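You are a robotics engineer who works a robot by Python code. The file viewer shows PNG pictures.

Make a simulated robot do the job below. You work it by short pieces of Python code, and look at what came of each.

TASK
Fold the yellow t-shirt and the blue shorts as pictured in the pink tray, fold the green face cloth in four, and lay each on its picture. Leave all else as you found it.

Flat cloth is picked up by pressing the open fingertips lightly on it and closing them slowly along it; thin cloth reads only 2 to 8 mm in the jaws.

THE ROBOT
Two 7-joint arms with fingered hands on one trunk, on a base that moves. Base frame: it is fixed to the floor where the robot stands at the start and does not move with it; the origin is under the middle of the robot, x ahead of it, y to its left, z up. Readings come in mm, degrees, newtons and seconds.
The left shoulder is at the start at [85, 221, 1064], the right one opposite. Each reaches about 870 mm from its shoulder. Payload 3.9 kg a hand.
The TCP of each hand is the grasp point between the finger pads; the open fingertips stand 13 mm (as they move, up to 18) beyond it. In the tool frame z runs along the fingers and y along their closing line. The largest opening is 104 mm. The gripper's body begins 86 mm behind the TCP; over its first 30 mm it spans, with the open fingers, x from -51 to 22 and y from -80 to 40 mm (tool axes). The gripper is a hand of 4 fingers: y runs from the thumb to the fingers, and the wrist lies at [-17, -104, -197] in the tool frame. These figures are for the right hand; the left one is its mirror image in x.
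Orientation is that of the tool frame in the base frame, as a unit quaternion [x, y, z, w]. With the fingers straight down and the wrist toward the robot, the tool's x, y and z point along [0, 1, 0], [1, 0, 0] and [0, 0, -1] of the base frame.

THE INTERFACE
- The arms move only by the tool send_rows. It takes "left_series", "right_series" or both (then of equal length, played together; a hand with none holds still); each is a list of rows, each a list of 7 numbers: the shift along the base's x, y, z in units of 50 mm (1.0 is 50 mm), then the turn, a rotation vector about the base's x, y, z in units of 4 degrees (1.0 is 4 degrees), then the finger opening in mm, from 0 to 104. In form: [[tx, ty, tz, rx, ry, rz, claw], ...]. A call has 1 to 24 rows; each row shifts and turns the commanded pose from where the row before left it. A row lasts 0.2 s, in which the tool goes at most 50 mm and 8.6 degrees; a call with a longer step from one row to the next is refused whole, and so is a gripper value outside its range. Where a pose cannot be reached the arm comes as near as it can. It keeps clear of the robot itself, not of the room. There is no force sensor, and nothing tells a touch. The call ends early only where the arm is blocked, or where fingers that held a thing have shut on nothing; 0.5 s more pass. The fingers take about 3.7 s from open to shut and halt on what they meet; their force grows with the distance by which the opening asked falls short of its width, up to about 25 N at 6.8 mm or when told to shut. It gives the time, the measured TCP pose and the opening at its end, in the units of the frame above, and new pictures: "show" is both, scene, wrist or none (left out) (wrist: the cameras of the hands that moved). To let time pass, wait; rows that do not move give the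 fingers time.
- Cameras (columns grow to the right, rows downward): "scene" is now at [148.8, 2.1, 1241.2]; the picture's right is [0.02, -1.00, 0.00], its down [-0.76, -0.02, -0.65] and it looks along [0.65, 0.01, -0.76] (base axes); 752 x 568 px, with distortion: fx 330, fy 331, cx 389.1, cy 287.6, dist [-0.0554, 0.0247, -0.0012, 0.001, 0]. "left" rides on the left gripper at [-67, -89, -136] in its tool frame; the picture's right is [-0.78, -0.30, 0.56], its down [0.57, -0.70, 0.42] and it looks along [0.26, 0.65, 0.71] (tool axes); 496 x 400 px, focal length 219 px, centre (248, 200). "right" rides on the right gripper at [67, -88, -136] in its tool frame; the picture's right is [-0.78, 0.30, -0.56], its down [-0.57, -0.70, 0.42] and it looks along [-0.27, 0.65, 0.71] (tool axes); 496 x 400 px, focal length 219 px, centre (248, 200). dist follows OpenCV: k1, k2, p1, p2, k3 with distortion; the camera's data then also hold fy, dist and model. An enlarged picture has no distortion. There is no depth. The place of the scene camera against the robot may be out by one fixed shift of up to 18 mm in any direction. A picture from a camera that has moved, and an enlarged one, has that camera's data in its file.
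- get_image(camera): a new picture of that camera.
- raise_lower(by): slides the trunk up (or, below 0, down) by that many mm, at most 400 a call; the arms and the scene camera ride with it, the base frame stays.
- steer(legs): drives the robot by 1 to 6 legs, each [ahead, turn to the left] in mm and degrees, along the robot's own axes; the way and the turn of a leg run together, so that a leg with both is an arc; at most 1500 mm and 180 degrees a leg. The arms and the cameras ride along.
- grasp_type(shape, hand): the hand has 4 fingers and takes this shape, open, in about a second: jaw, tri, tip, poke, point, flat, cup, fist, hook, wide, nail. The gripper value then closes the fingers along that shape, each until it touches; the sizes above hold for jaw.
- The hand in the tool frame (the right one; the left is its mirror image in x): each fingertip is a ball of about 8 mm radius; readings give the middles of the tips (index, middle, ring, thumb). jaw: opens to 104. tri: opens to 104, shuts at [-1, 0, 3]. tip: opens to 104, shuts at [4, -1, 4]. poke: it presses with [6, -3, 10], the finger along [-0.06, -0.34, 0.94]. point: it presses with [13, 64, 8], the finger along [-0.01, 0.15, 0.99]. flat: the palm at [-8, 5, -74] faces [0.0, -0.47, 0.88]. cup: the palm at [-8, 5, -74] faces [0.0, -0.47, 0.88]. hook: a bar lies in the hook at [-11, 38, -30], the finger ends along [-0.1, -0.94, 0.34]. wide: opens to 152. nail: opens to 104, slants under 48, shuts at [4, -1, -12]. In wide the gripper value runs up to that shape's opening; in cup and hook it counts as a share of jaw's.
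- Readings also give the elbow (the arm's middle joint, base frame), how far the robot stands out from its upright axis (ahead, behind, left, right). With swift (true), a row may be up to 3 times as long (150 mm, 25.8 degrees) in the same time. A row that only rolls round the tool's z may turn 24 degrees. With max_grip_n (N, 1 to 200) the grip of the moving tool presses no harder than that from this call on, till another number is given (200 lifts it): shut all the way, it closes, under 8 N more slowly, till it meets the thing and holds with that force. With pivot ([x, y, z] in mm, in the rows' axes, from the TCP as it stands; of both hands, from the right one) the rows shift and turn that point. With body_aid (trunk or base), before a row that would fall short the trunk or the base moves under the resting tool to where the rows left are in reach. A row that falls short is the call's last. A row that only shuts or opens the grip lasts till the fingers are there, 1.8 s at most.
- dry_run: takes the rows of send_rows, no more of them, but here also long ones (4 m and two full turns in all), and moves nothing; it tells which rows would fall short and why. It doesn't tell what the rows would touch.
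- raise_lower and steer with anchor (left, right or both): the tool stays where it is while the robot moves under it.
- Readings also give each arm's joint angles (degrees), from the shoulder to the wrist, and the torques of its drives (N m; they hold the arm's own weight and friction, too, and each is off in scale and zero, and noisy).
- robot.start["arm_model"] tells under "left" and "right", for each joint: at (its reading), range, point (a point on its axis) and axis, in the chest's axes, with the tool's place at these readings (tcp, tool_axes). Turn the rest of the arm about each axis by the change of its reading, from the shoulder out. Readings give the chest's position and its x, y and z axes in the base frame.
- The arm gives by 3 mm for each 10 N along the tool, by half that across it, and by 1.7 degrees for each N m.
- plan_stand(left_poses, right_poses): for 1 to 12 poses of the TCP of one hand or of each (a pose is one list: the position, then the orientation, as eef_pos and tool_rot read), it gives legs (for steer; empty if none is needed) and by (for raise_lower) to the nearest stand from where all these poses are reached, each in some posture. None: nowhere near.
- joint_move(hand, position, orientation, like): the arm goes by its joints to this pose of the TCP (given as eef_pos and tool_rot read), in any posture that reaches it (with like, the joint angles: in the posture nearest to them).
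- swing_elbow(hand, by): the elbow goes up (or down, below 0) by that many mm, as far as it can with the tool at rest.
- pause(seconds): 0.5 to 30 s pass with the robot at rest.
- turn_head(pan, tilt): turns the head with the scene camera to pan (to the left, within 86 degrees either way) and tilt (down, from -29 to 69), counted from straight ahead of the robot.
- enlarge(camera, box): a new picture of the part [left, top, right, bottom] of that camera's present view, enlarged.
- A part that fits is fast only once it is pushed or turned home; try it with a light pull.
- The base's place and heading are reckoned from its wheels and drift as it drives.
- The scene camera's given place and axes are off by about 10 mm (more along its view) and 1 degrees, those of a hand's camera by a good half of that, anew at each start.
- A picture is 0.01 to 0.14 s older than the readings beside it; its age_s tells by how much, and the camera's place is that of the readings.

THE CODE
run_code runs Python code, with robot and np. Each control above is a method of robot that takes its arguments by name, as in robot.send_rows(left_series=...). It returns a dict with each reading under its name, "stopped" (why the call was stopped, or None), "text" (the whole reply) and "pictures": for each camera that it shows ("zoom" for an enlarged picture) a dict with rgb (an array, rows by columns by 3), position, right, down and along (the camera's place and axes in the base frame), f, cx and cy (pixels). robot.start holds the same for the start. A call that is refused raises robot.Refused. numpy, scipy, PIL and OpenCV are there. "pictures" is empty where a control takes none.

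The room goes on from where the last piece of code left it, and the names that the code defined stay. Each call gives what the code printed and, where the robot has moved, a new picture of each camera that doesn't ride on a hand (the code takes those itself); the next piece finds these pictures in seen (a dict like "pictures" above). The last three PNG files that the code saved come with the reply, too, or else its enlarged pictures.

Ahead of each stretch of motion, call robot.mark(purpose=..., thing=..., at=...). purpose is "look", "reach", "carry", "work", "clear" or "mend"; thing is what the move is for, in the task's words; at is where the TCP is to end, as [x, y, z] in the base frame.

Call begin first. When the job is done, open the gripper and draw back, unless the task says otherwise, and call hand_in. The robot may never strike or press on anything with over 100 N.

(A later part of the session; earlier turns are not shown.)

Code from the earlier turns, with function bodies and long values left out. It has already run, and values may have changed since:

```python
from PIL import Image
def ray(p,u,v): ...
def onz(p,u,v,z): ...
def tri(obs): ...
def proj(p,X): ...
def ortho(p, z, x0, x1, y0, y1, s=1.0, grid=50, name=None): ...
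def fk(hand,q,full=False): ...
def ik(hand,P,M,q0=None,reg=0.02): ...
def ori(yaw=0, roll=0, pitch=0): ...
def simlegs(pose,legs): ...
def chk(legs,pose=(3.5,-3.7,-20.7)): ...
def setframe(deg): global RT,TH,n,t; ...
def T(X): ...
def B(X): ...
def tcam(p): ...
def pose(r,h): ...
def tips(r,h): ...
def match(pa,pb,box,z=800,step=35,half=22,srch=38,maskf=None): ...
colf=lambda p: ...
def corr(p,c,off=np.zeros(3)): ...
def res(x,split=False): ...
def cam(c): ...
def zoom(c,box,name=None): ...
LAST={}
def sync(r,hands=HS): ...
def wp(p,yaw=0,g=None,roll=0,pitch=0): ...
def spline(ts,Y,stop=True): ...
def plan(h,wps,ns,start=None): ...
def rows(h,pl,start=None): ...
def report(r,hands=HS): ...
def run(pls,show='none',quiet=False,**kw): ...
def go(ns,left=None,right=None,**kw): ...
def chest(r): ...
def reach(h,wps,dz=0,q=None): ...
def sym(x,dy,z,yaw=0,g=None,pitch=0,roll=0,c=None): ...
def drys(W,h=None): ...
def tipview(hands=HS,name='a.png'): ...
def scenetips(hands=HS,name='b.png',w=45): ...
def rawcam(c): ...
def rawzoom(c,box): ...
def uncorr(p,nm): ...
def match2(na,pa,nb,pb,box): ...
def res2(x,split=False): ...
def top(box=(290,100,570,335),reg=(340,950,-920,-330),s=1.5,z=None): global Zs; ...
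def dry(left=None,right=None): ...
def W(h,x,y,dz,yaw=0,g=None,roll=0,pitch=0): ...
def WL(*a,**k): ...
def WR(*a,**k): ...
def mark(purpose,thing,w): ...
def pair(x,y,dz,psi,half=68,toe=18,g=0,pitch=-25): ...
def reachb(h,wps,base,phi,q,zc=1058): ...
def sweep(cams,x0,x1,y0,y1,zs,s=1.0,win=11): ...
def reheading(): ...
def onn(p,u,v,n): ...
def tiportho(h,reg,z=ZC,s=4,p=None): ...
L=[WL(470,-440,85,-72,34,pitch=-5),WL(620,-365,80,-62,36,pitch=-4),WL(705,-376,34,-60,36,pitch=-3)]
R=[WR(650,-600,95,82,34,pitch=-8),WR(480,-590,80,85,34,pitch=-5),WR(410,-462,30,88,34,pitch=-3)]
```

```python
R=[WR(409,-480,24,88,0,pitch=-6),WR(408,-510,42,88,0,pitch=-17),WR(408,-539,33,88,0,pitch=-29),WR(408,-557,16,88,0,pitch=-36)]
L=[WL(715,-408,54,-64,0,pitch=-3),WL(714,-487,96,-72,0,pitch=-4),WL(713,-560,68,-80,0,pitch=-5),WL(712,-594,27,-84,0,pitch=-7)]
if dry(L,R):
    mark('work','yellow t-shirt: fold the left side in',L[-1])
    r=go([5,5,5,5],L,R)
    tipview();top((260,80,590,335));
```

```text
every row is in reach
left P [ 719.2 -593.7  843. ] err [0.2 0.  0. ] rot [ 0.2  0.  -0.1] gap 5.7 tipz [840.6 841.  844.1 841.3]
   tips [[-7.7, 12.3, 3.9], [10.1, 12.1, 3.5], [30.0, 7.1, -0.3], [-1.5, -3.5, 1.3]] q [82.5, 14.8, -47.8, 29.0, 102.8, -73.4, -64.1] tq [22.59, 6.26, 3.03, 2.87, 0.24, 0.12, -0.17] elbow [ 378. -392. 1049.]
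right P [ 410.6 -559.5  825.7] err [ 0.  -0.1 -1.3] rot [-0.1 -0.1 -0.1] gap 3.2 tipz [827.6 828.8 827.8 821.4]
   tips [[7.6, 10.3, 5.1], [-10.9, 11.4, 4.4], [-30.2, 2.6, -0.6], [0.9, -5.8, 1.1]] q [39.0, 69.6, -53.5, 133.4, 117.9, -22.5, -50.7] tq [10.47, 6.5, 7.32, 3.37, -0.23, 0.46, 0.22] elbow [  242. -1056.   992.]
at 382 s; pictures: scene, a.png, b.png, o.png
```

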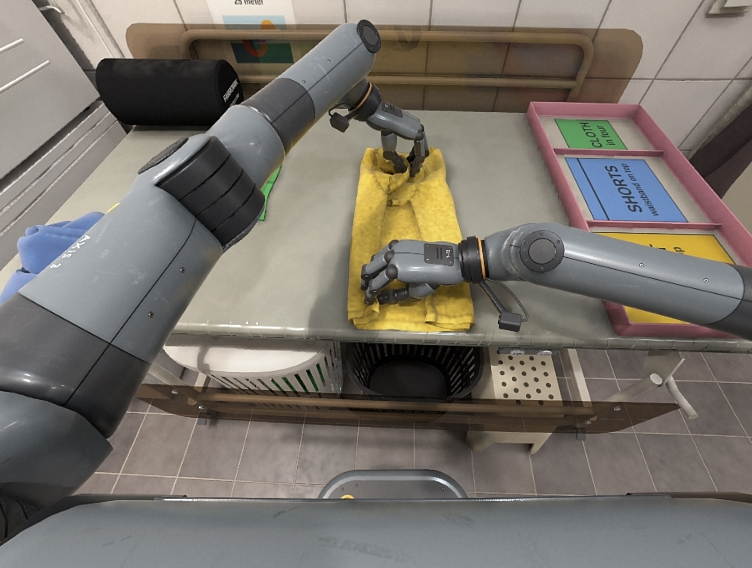

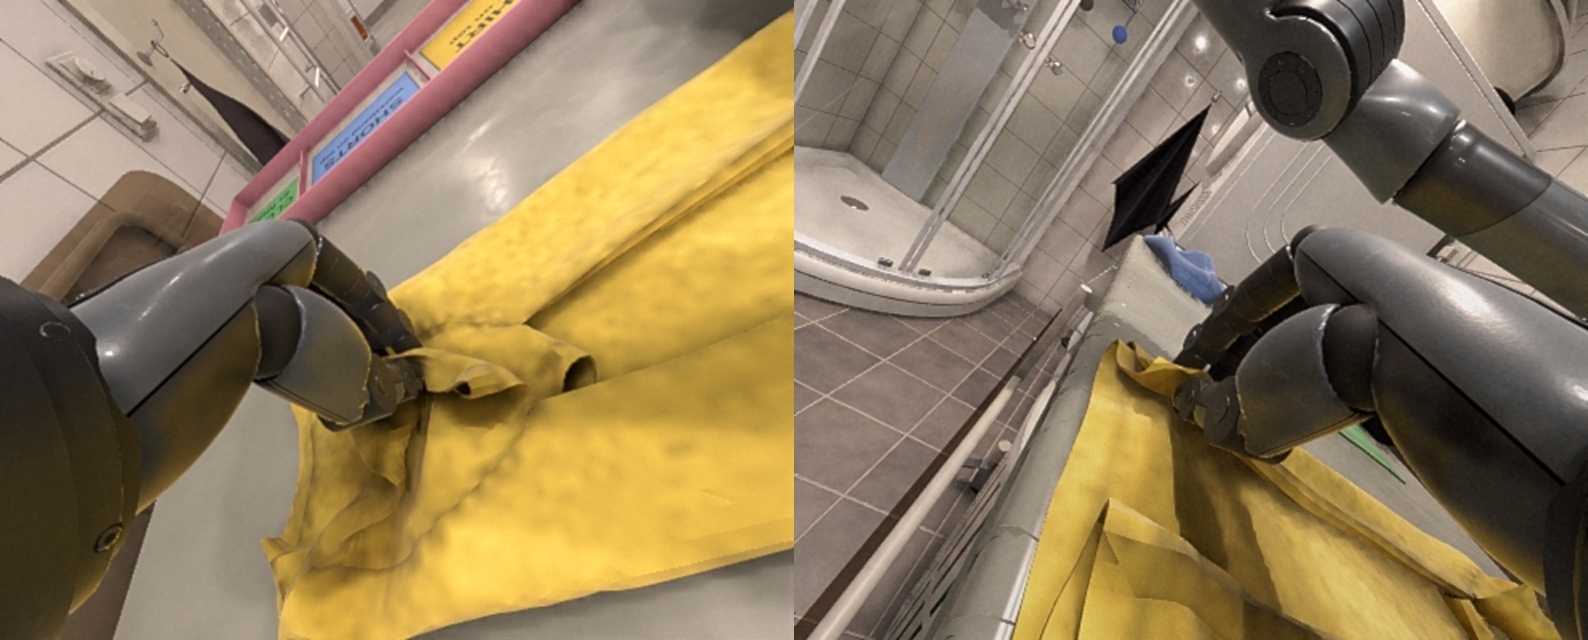

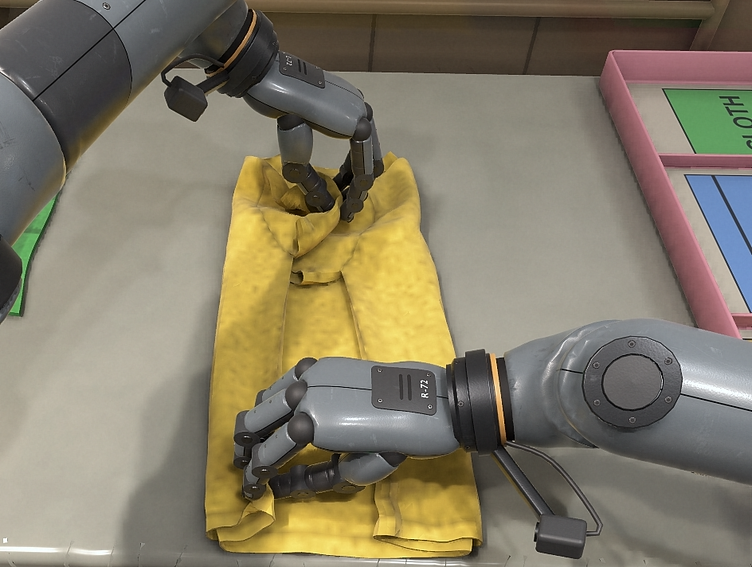

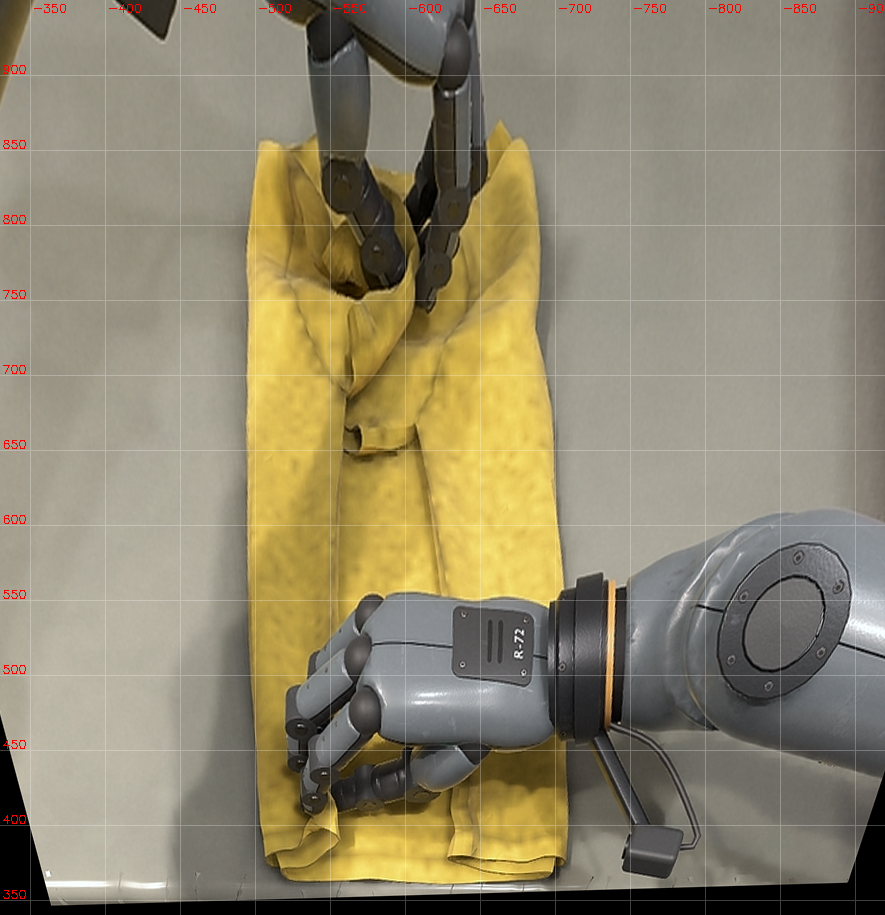

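```python
R=[WR(408,-566,15,88,0,pitch=-36),WR(408,-577,15,88,24,pitch=-20),WR(408,-602,19,88,28,pitch=-8),WR(412,-635,65,82,30,pitch=-6)]
L=[WL(712,-602,25,-83,0,pitch=-8),WL(712,-614,25,-82,28,pitch=-13),WL(712,-640,27,-80,34,pitch=-17),WL(695,-632,85,-76,34,pitch=-12)]
if dry(L,R):
    r=go([2],L[:1],R[:1],quiet=True)
    mark('clear','yellow t-shirt',L[-1])
    r=go([5,4,3],L[1:],R[1:])
    tipview();top((260,80,590,335));
```

```text
every row is in reach
left P [ 702.2 -631.7  901. ] err [0.2 0.1 0. ] rot [-0.2 -0.2 -0.1] gap 34.4 tipz [901.9 901.4 906.  892.2]
   tips [[-9.3, 25.0, 4.5], [11.4, 24.8, 5.0], [32.4, 24.8, 0.3], [0.4, -26.4, 3.3]] q [77.6, 27.8, -52.1, 60.7, 102.4, -61.2, -39.2] tq [21.54, 5.53, 5.56, 1.95, -0.08, 0.5, -0.12] elbow [ 373. -322. 1041.]
right P [ 414.9 -637.4  875.2] err [ 0.3 -0.  -0.8] rot [0.1 0.1 0.1] gap 30.7 tipz [873.2 873.9 877.9 870.7]
   tips [[9.1, 22.7, 4.5], [-10.8, 23.0, 3.8], [-31.1, 23.3, -0.3], [-0.8, -22.9, 2.1]] q [66.7, 85.2, -63.9, 143.1, 100.8, -40.3, -10.9] tq [9.49, 6.47, 7.39, -0.62, -0.59, 0.58, 0.13] elbow [  239. -1066.  1108.]
at 386 s; pictures: scene, a.png, b.png, o.png
```

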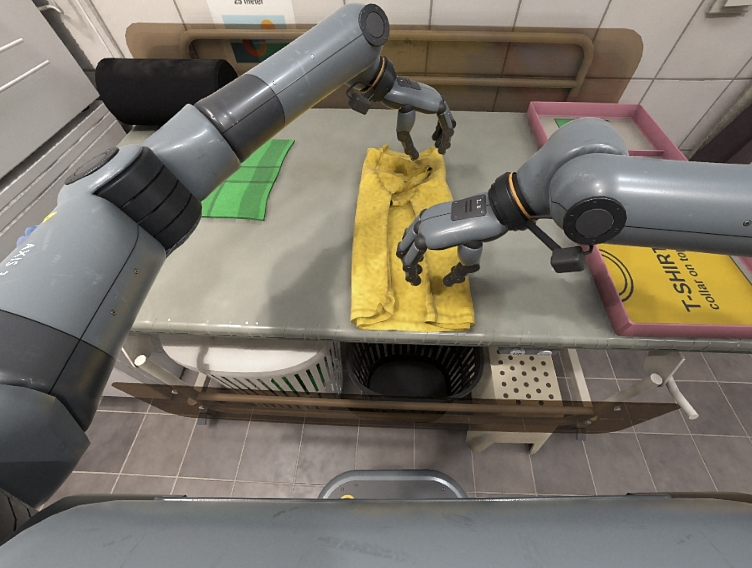

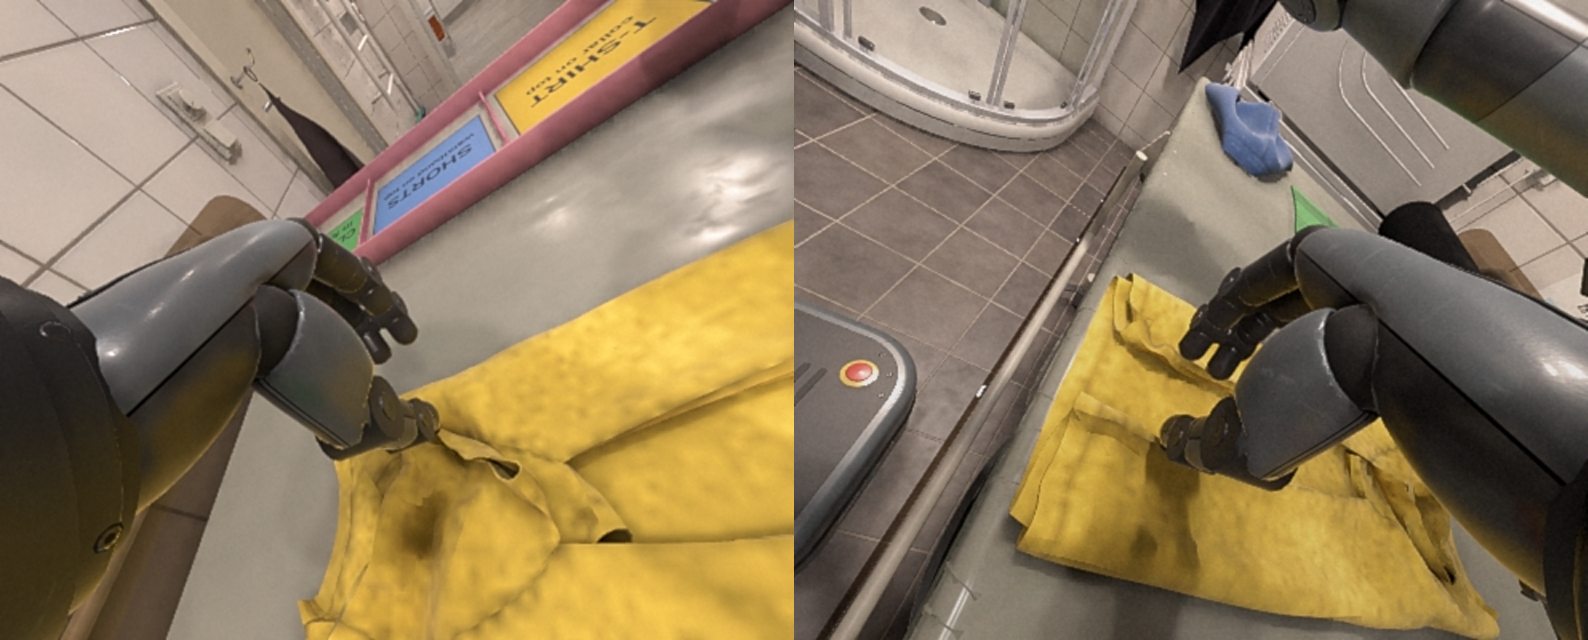

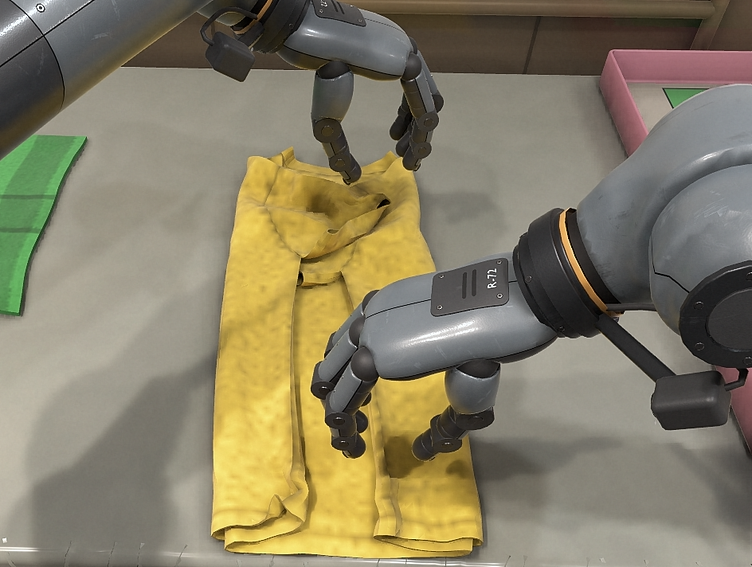

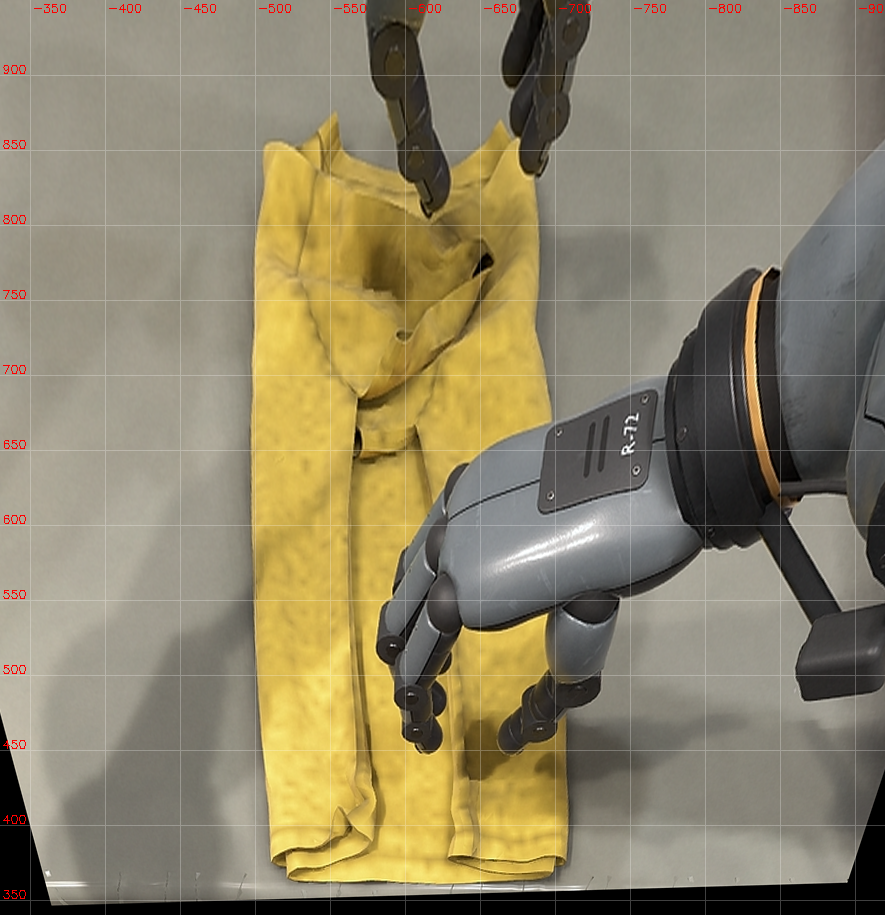

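```python
def wristd(h,w,dz=0):
    c,A=chest(LAST['r']);q=LAST['r'][h+'_joint angles']
    q,ep,er=ik(h,A.T@(w[0]-c-[0,0,dz]),A.T@w[1],q);return q.round(),round(ep),round(er,1),(A@fk(h,q,True)[2][3]+c+[0,0,dz]).round()
for dzt in (0,60,120):
  for yw in (20,30,40,50):
    print(dzt,yw,wristd('right',WR(385,-675,0,yw,pitch=-4),dzt),wristd('left',WL(385,-540,0,-yw,pitch=-4),dzt))
for dzt in (0,60,120):
    print(dzt,wristd('right',WR(835,-665,30,20,pitch=-12),dzt),wristd('left',WL(835,-530,30,-20,pitch=-12),dzt))
```

```text
0 20 (array([-22., -21., -41., 142., -30., -93., -13.]), 9, np.float64(3.2), array([  14., -694.,  803.])) (array([-11.,  -5., -44., 142., -20., -96.,   5.]), 0, np.float64(0.0), array([  40., -415.,  773.]))
0 30 (array([ -16.,  -21.,  -34.,  142.,  -20., -100.,  -21.]), 12, np.float64(4.3), array([  39., -698.,  797.])) (array([-14., -14., -40., 142., -15., -97., -13.]), 0, np.float64(0.0), array([  32., -458.,  784.]))
0 40 (array([ -11.,  -21.,  -27.,  142.,   -9., -106.,  -29.]), 13, np.float64(4.5), array([  62., -701.,  793.])) (array([ -12.,  -17.,  -35.,  142.,   -8., -101.,  -23.]), 0, np.float64(0.0), array([  43., -470.,  787.]))
0 50 (array([  -7.,  -21.,  -21.,  142.,    1., -112.,  -37.]), 11, np.float64(3.7), array([  79., -703.,  791.])) (array([  -7.,  -14.,  -30.,  142.,    4., -106.,  -28.]), 0, np.float64(0.0), array([  64., -453.,  780.]))
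60 20 (array([ 101.,   68., -145.,  142.,  -10.,  -48.,  127.]), 23, np.float64(4.4), array([ 310., -999., 1219.])) (array([  3.,  34., -52., 142.,  -3., -83.,  42.]), 0, np.float64(0.0), array([  98., -226.,  867.]))
60 30 (array([ 101.,   73., -145.,  142.,  -14.,  -40.,  119.]), 14, np.float64(3.3), array([  290., -1018.,  1218.])) (array([ -5.,  25., -44., 142.,   2., -81.,  20.]), 0, np.float64(0.0), array([  62., -265.,  848.]))
60 40 (array([ 101.,   77., -145.,  142.,  -15.,  -32.,  110.]), 5, np.float64(1.4), array([  275., -1030.,  1221.])) (array([ -7.,  21., -39., 142.,  11., -82.,   5.]), 0, np.float64(0.0), array([  54., -284.,  841.]))
60 50 (array([  98.,   81., -140.,  142.,  -11.,  -25.,   95.]), 0, np.float64(0.0), array([  258., -1045.,  1212.])) (array([ -3.,  26., -35., 142.,  23., -81.,  -2.]), 0, np.float64(0.0), array([  72., -260.,  849.]))
120 20 (array([ 10.,  61., -65., 140.,  -6., -65.,  69.]), 0, np.float64(0.0), array([  149., -1053.,  1023.])) (array([ -6.,  30., -51., 134., -10., -72.,  37.]), 0, np.float64(0.0), array([  52., -245.,  917.]))
120 30 (array([  6.,  63., -59., 140.,   0., -57.,  55.]), 0, np.float64(0.0), array([  134., -1059.,  1026.])) (array([ -7.,  31., -47., 135.,  -0., -69.,  25.]), 0, np.float64(0.0), array([  50., -239.,  920.]))
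120 40 (array([  6.,  65., -56., 140.,   9., -50.,  43.]), 0, np.float64(0.0), array([  133., -1065.,  1036.])) (array([ -4.,  35., -45., 136.,  11., -66.,  16.]), 0, np.float64(0.0), array([  62., -221.,  929.]))
120 50 (array([  9.,  69., -56., 140.,  20., -43.,  32.]), 0, np.float64(0.0), array([  146., -1073.,  1057.])) (array([  0.,  41., -44., 136.,  23., -62.,   8.]), 0, np.float64(0.0), array([  85., -195.,  947.]))
0 (array([ 78.,  35., -78.,  55.,  66., -35.,  31.]), 0, np.float64(0.0), array([ 387., -872., 1043.])) (array([ 78.,  19., -63.,  39.,  63., -40.,  18.]), 0, np.float64(0.0), array([ 376., -365., 1025.]))
60 (array([ 74.,  30., -78.,  49.,  64., -30.,  31.]), 0, np.float64(0.0), array([ 385., -856., 1072.])) (array([ 77.,  13., -66.,  28.,  68., -32.,  12.]), 0, np.float64(0.0), array([ 371., -396., 1067.]))
120 (array([ 71.,  22., -81.,  37.,  69., -23.,  25.]), 0, np.float64(0.0), array([ 381., -822., 1106.])) (array([ 77.,   9., -91.,  21.,  89., -20.,  13.]), 7, np.float64(1.8), array([ 365., -415., 1113.]))
at 386 s; pictures: none, as the robot has not moved
```

```python
mark('reach','yellow t-shirt: hem corners',WR(385,-675,0))
r=robot.raise_lower(by=110);LAST['r']=r;sync(r);reheading();print(chest(r)[0])
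L=[WL(560,-520,130,-50,40,pitch=-10),WL(392,-532,36,-24,44,pitch=-8)]
R=[WR(410,-690,120,58,40,pitch=-6),WR(392,-678,36,24,44,pitch=-8)]
if dry(L,R):
    r=go([8,9],L,R)
    tipview()
    Image.fromarray(np.hstack([tiportho('left',(320,480,-620,-460)),tiportho('right',(320,480,-760,-600))])).save('o.png')
    Zs=zoom('scene',(330,120,510,320),'b.png')
```

```text
[   7.31 -595.93 1167.8 ]
right hand would fall short: row 1, 2 (row 1: the arm would meet the robot's body; short by 10.0 mm and 3.0 degrees; another posture of the arm reaches the last pose; with body_aid the robot looks for a place from which the rows are in reach)
at 388 s; pictures: scene
```

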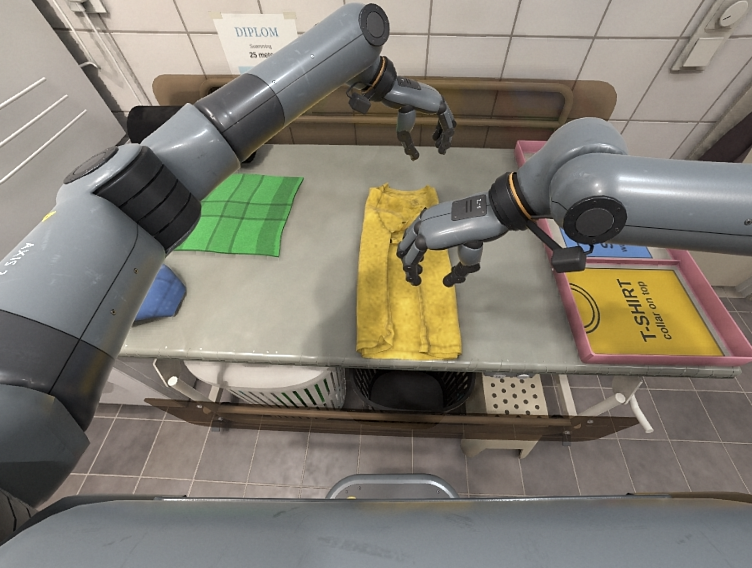

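```python
for yw in (24,32,40,48):
    R=[WR(425,-680,70,70,40,pitch=-5),WR(392,-678,25,yw,44,pitch=-5),WR(385,-678,-3,yw,44,pitch=-5)]
    L=[WL(560,-520,110,-50,40,pitch=-10),WL(392,-532,25,-yw,44,pitch=-5),WL(385,-532,-3,-yw,44,pitch=-5)]
    print(yw);dry(L,R)
```

```text
24
every row is in reach
32
every row is in reach
40
every row is in reach
48
every row is in reach
at 388 s; pictures: scene
```

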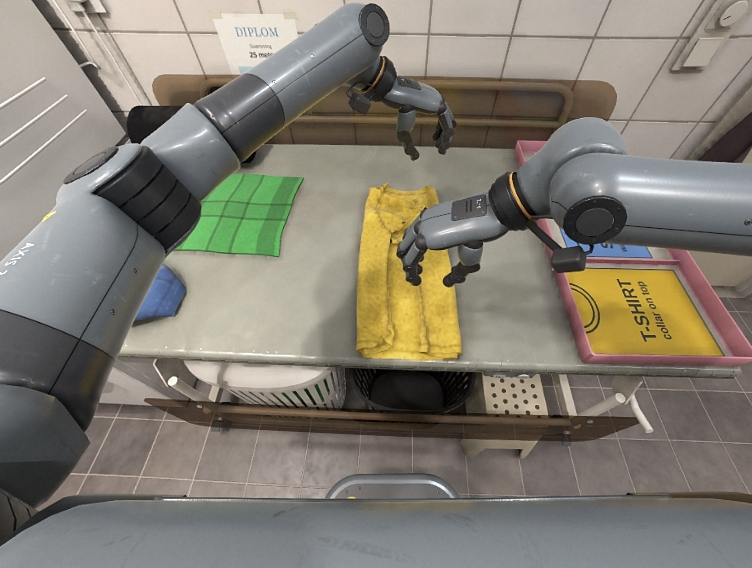

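```python
R=[WR(425,-680,72,70,40,pitch=-5),WR(392,-676,28,25,44,pitch=-5)]
L=[WL(560,-520,115,-50,40,pitch=-10),WL(392,-538,30,-25,44,pitch=-5)]
if dry(L,R):
    r=go([8,12],L,R)
    tipview()
    Image.fromarray(np.hstack([tiportho('left',(320,480,-620,-460)),tiportho('right',(320,480,-760,-600))])).save('o.png')
```

```text
every row is in reach
left P [ 398.8 -537.3  846.8] err [-0.2  0.5  0.8] rot [-0.1  0.2 -0.1] gap 43.5 tipz [846.  844.9 849.1 840.7]
   tips [[-9.4, 30.0, 3.4], [11.7, 28.7, 4.3], [32.1, 28.8, 0.1], [0.1, -31.4, 3.4]] q [25.2, 58.7, -69.1, 142.1, 4.6, -68.0, 64.5] tq [8.91, 3.68, 4.47, 4.9, -1.67, 0.34, -0.08] elbow [ 180. -142. 1022.]
right P [ 394.9 -678.   839.4] err [0.4 0.4 0.4] rot [-0.3 -0.1  0.1] gap 44.0 tipz [838.1 838.5 842.2 834. ]
   tips [[8.5, 28.7, 3.7], [-11.1, 30.2, 3.6], [-32.6, 29.8, -0.1], [0.7, -29.8, 2.9]] q [91.0, 70.9, -137.2, 143.8, -8.9, -53.0, 115.3] tq [9.15, 2.94, 4.97, 3.57, -0.89, -0.36, 0.11] elbow [  299. -1019.  1236.]
at 392 s; pictures: scene, a.png, o.png
```

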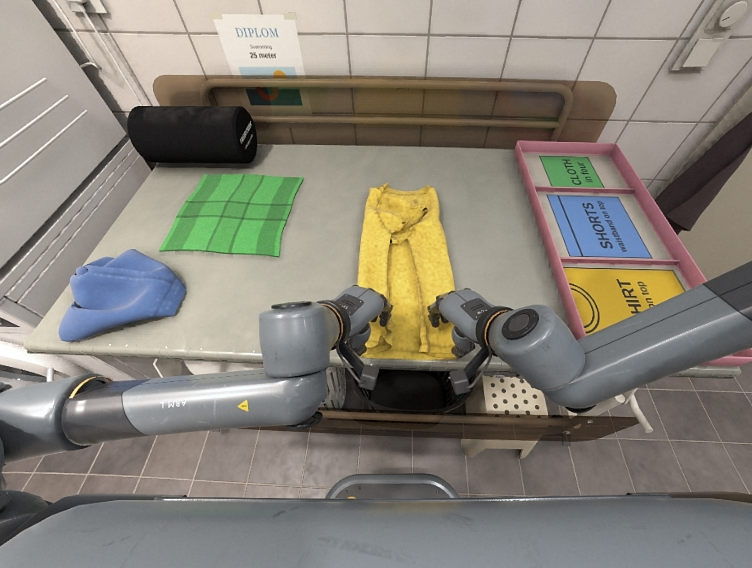

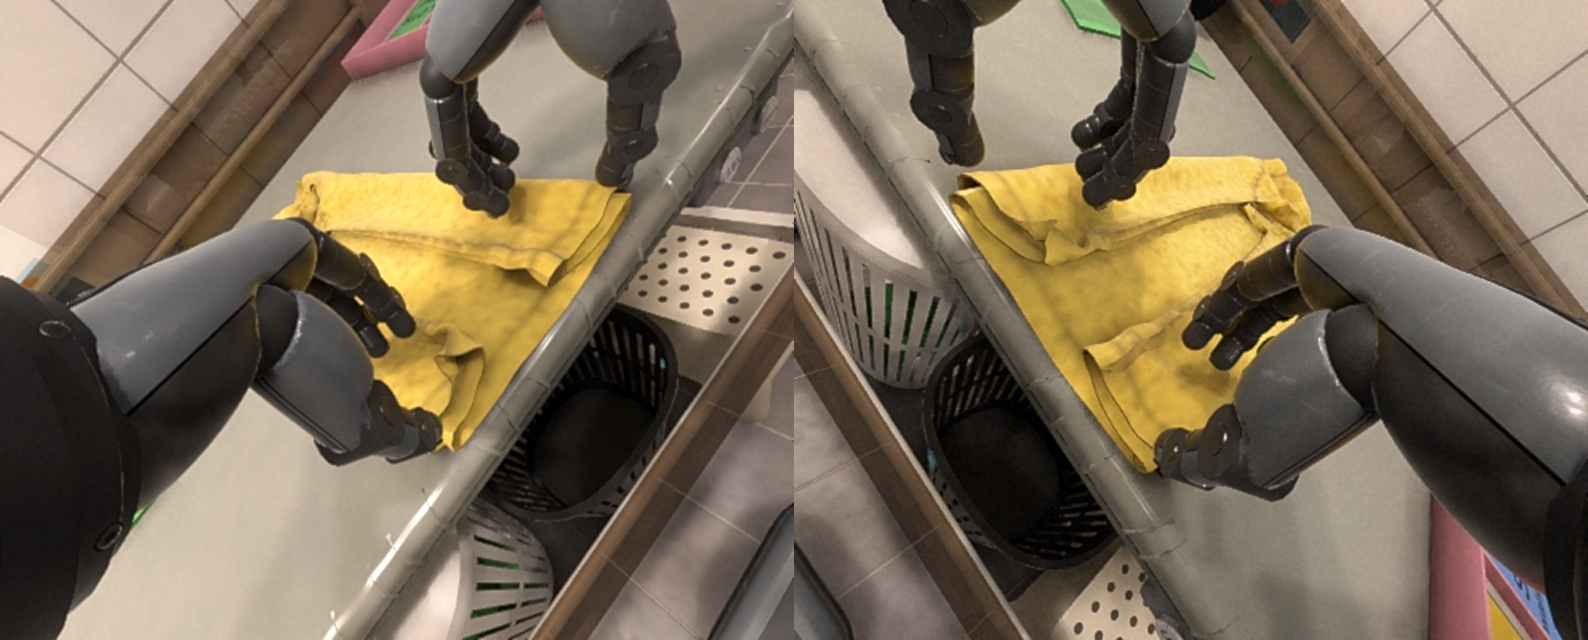

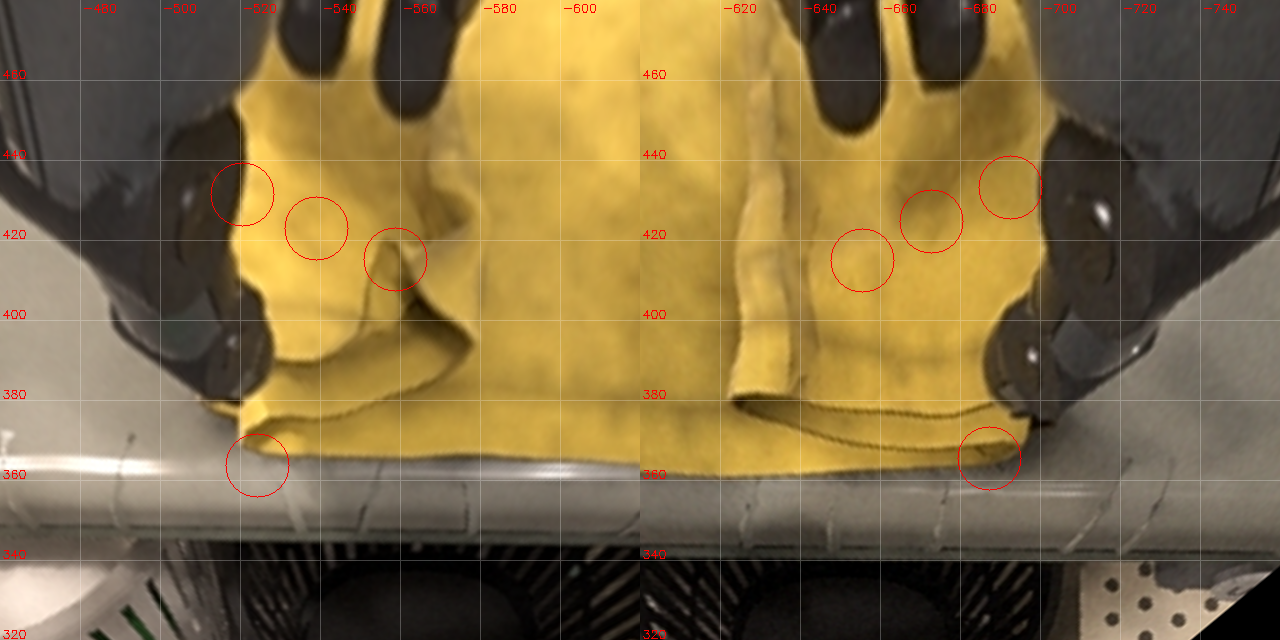

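```python
L=[WL(385,-542,-2,-25,52,pitch=-4)];R=[WR(382,-669,-1.5,25,52,pitch=-4)]
r=go([4],L,R)
tipview(name='c.png')
```

```text
left P [ 390.8 -541.4  815. ] err [-1.2  0.4  1. ] rot [-0.   0.1 -0.1] gap 51.0 tipz [812.8 813.4 816.8 809.5]
   tips [[-9.5, 33.7, 4.5], [11.9, 33.7, 3.9], [31.9, 33.8, 0.5], [-0.1, -33.6, 3.2]] q [23.2, 56.3, -72.1, 138.2, 0.5, -66.2, 65.0] tq [7.96, 4.23, 4.15, 5.28, -1.47, 0.25, -0.06] elbow [ 174. -149. 1008.]
right P [ 384.7 -670.2  812.5] err [0.1 1.2 3. ] rot [-0.1 -0.   0.1] gap 50.3 tipz [811.1 810.9 814.7 808.7]
   tips [[10.0, 33.4, 3.7], [-10.9, 33.1, 3.9], [-32.3, 34.4, 0.2], [-0.6, -33.9, 1.5]] q [80.3, 68.2, -130.4, 141.1, -9.5, -55.9, 112.5] tq [8.33, 4.09, 2.81, 4.15, -0.36, -0.04, 0.12] elbow [  305. -1021.  1197.]
at 394 s; pictures: scene, c.png
```

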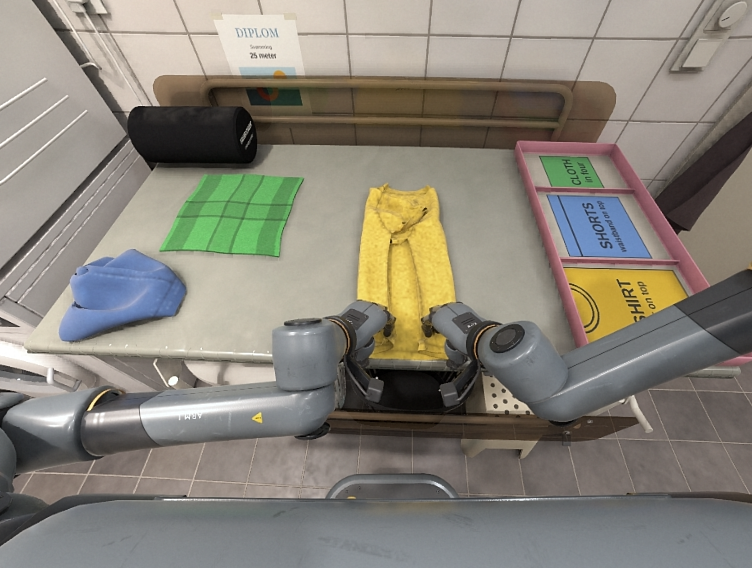

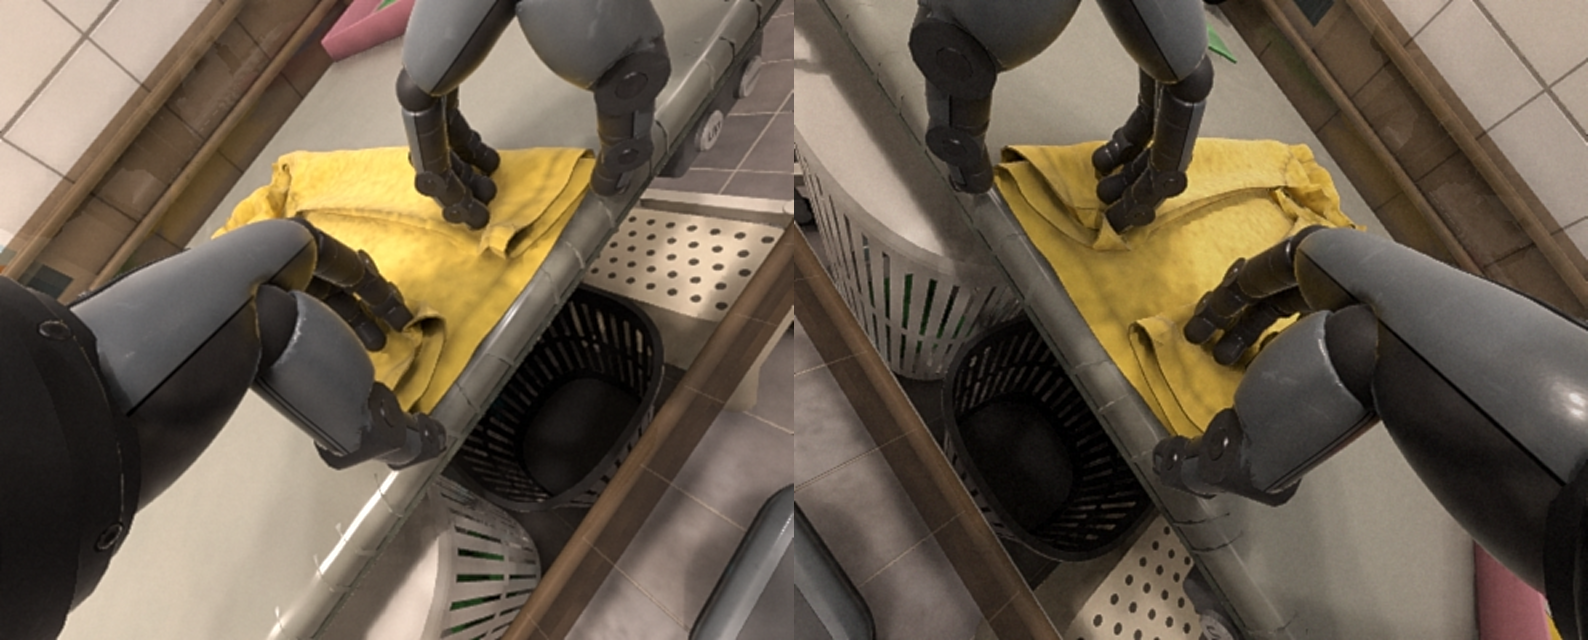

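```python
L=[WL(385,-542,-3.5,-25,48,pitch=-7),WL(383,-541,-4,-25,0,pitch=-8)];R=[WR(382,-669,-3,25,48,pitch=-9),WR(380,-670,-4,25,0,pitch=-10)]
r=go([2,11,3],L+L[-1:],R+R[-1:])
tipview()
```

```text
left P [ 379.9 -538.5  813. ] err [-10.1   2.2   1. ] rot [0.2 1.5 0.1] gap 0.6 tipz [813.5 813.  811.8 806.9]
   tips [[-7.6, -0.8, -0.5], [10.8, 1.5, 0.1], [30.1, 3.6, 1.4], [0.8, -17.1, 4.2]] q [19.9, 57.6, -72.8, 138.8, -5.6, -63.7, 66.9] tq [13.69, 2.33, 8.0, 3.27, -4.65, 1.04, -0.09] elbow [ 157. -143. 1007.]
right P [ 380.6 -669.5  811.2] err [-2.   2.9  4.2] rot [-0.3 -0.5  0. ] gap 6.9 tipz [808.3 810.9 811.4 810. ]
   tips [[7.9, 10.8, 4.9], [-10.8, 12.3, 2.6], [-29.6, 6.8, 1.3], [0.8, -4.5, 0.4]] q [71.8, 69.7, -127.4, 139.9, -21.3, -59.2, 114.1] tq [7.18, 5.16, 2.31, 3.77, -0.1, -0.07, 0.07] elbow [  291. -1033.  1171.]
at 397 s; pictures: scene, a.png
```

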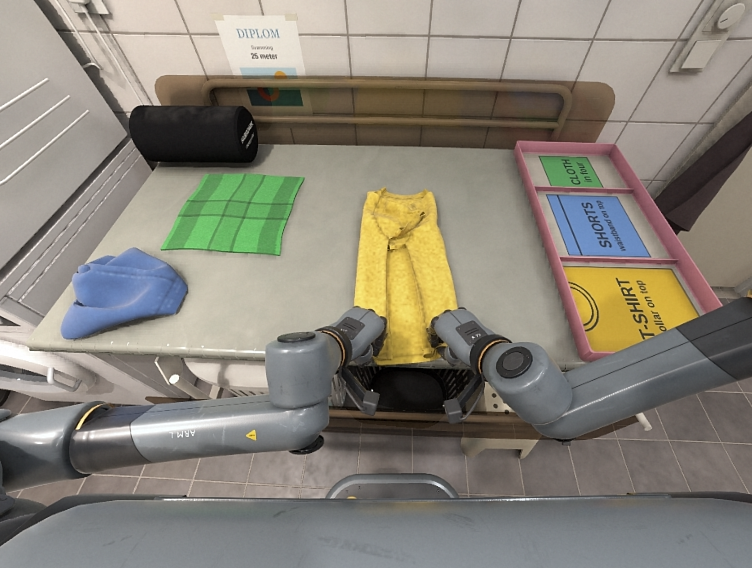

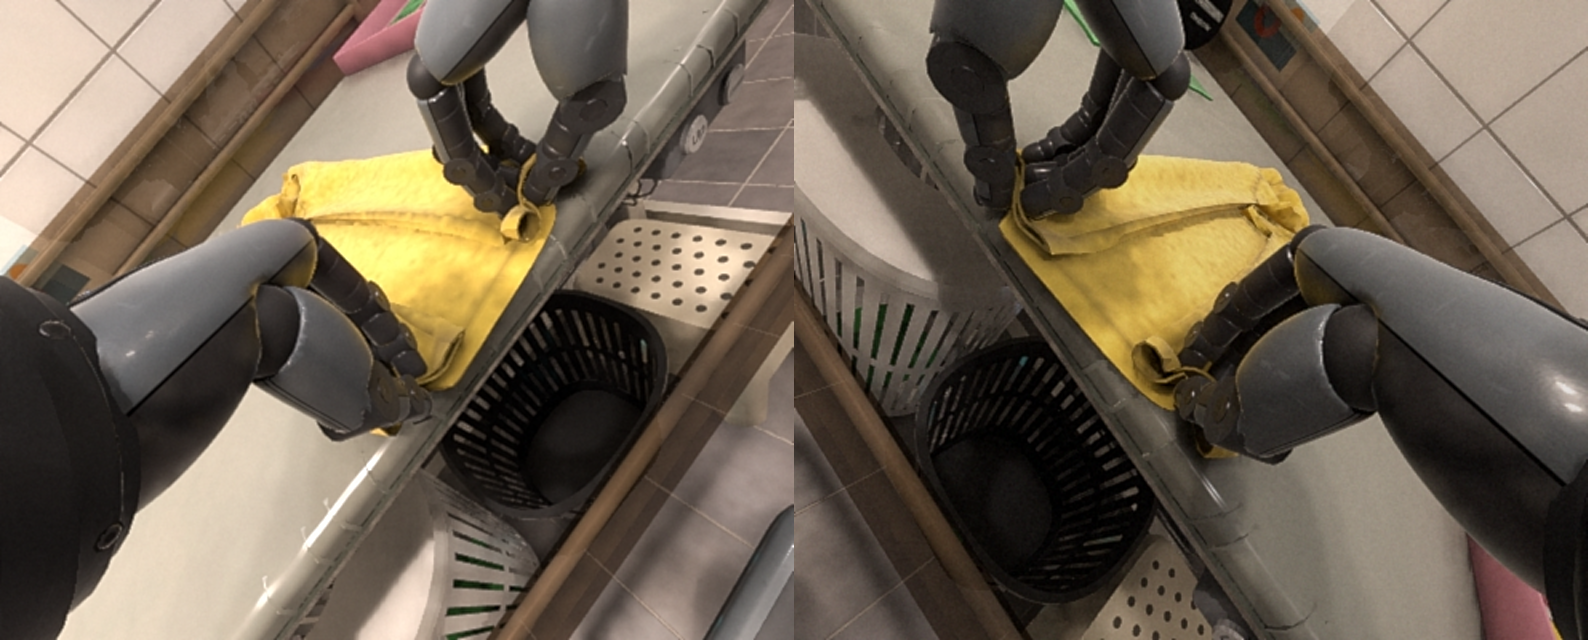

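```python
L=[WL(372,-538,-1,-25,0,pitch=-7),WL(376,-539,22,-25,0,pitch=-7)];R=[WR(378,-669,0,25,0,pitch=-10),WR(380,-670,24,25,0,pitch=-9)]
mark('work','yellow t-shirt: lift the hem',R[-1])
r=go([3,4],L,R)
tipview()
```

```text
left P [ 382. -538.  839.] err [-1.   0.7  1. ] rot [ 0.   0.3 -0. ] gap 0.0 tipz [836.8 835.6 838.3 834.5]
   tips [[-7.0, 5.6, 2.9], [10.9, 7.4, 4.3], [28.5, 0.5, 0.7], [1.3, -7.9, 3.6]] q [21.3, 58.8, -71.0, 143.1, -2.6, -67.2, 65.6] tq [7.49, 4.62, 3.69, 4.36, -1.71, 0.42, -0.11] elbow [ 162. -140. 1013.]
right P [ 382.5 -670.2  835.6] err [-0.1  2.2  0.6] rot [-0.2  0.1  0. ] gap 6.0 tipz [832.4 835.  835.9 835.3]
   tips [[7.9, 10.8, 4.9], [-11.3, 12.2, 2.5], [-30.1, 5.9, 0.7], [1.5, -5.1, -0.5]] q [90.1, 67.7, -140.5, 144.0, -17.3, -58.3, 121.8] tq [9.78, 4.16, 4.15, 4.38, -0.98, -0.59, 0.12] elbow [  310. -1011.  1228.]
at 399 s; pictures: scene, a.png
```

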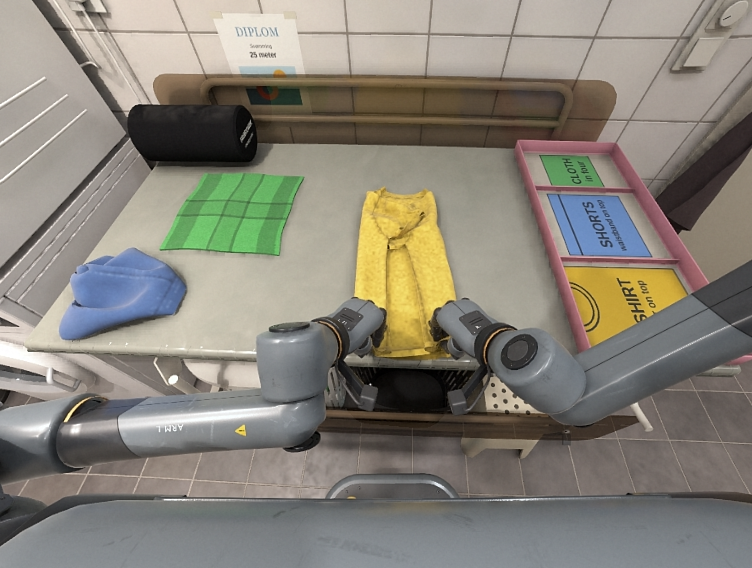

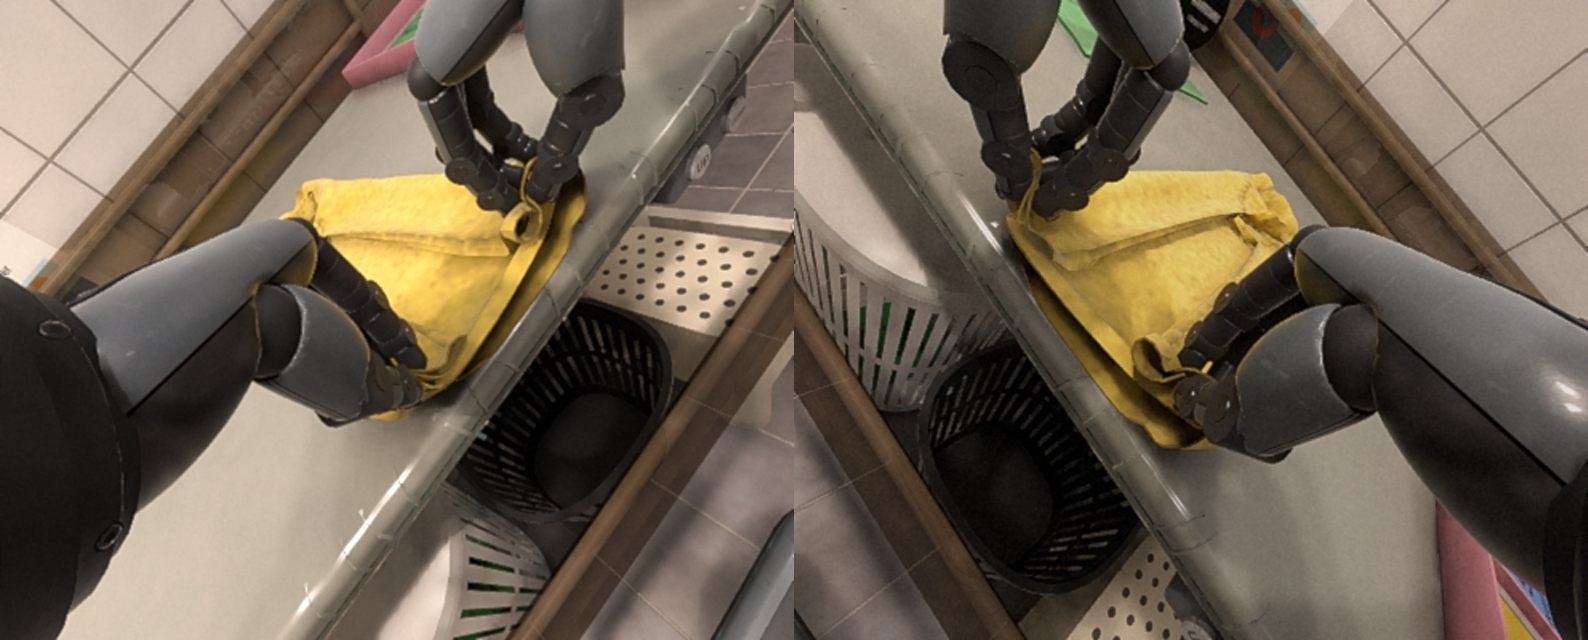

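```python
L=[WL(394,-540,6,-25,0,pitch=-5),WL(404,-543,12,-25,30,pitch=-5),WL(410,-545,28,-25,56,pitch=-5)];R=[WR(396,-671,8,25,0,pitch=-6),WR(404,-669,13,25,30,pitch=-5),WR(408,-668,28,25,56,pitch=-5)]
mark('mend','yellow t-shirt: grip the hem anew',R[-1])
r=go([4,5,4],L,R)
tipview()
Image.fromarray(np.hstack([tiportho('left',(320,480,-620,-460)),tiportho('right',(320,480,-760,-600))])).save('o.png')
```

```text
left P [ 416.3 -544.2  844.7] err [-0.7  0.5  0.7] rot [ 0.   0.2 -0. ] gap 52.6 tipz [843.8 843.7 847.4 838.5]
   tips [[-10.0, 34.8, 3.8], [11.3, 35.5, 4.0], [32.7, 34.1, 0.1], [0.2, -36.0, 3.2]] q [27.1, 55.8, -68.0, 139.1, 7.1, -68.4, 63.1] tq [8.83, 3.4, 3.89, 4.88, -1.82, 0.38, -0.06] elbow [ 192. -152. 1015.]
right P [ 411.  -669.5  839.6] err [0.4 0.9 0.6] rot [-0.3 -0.2  0.1] gap 53.8 tipz [839.3 838.8 842.  832.9]
   tips [[10.5, 36.5, 3.5], [-11.3, 36.3, 4.1], [-33.6, 36.3, 1.0], [-0.1, -36.4, 3.5]] q [85.2, 71.3, -128.8, 142.1, -4.3, -53.1, 109.7] tq [9.81, 4.25, 5.11, 3.56, -1.09, -0.41, 0.19] elbow [  298. -1024.  1218.]
at 402 s; pictures: scene, a.png, o.png
```

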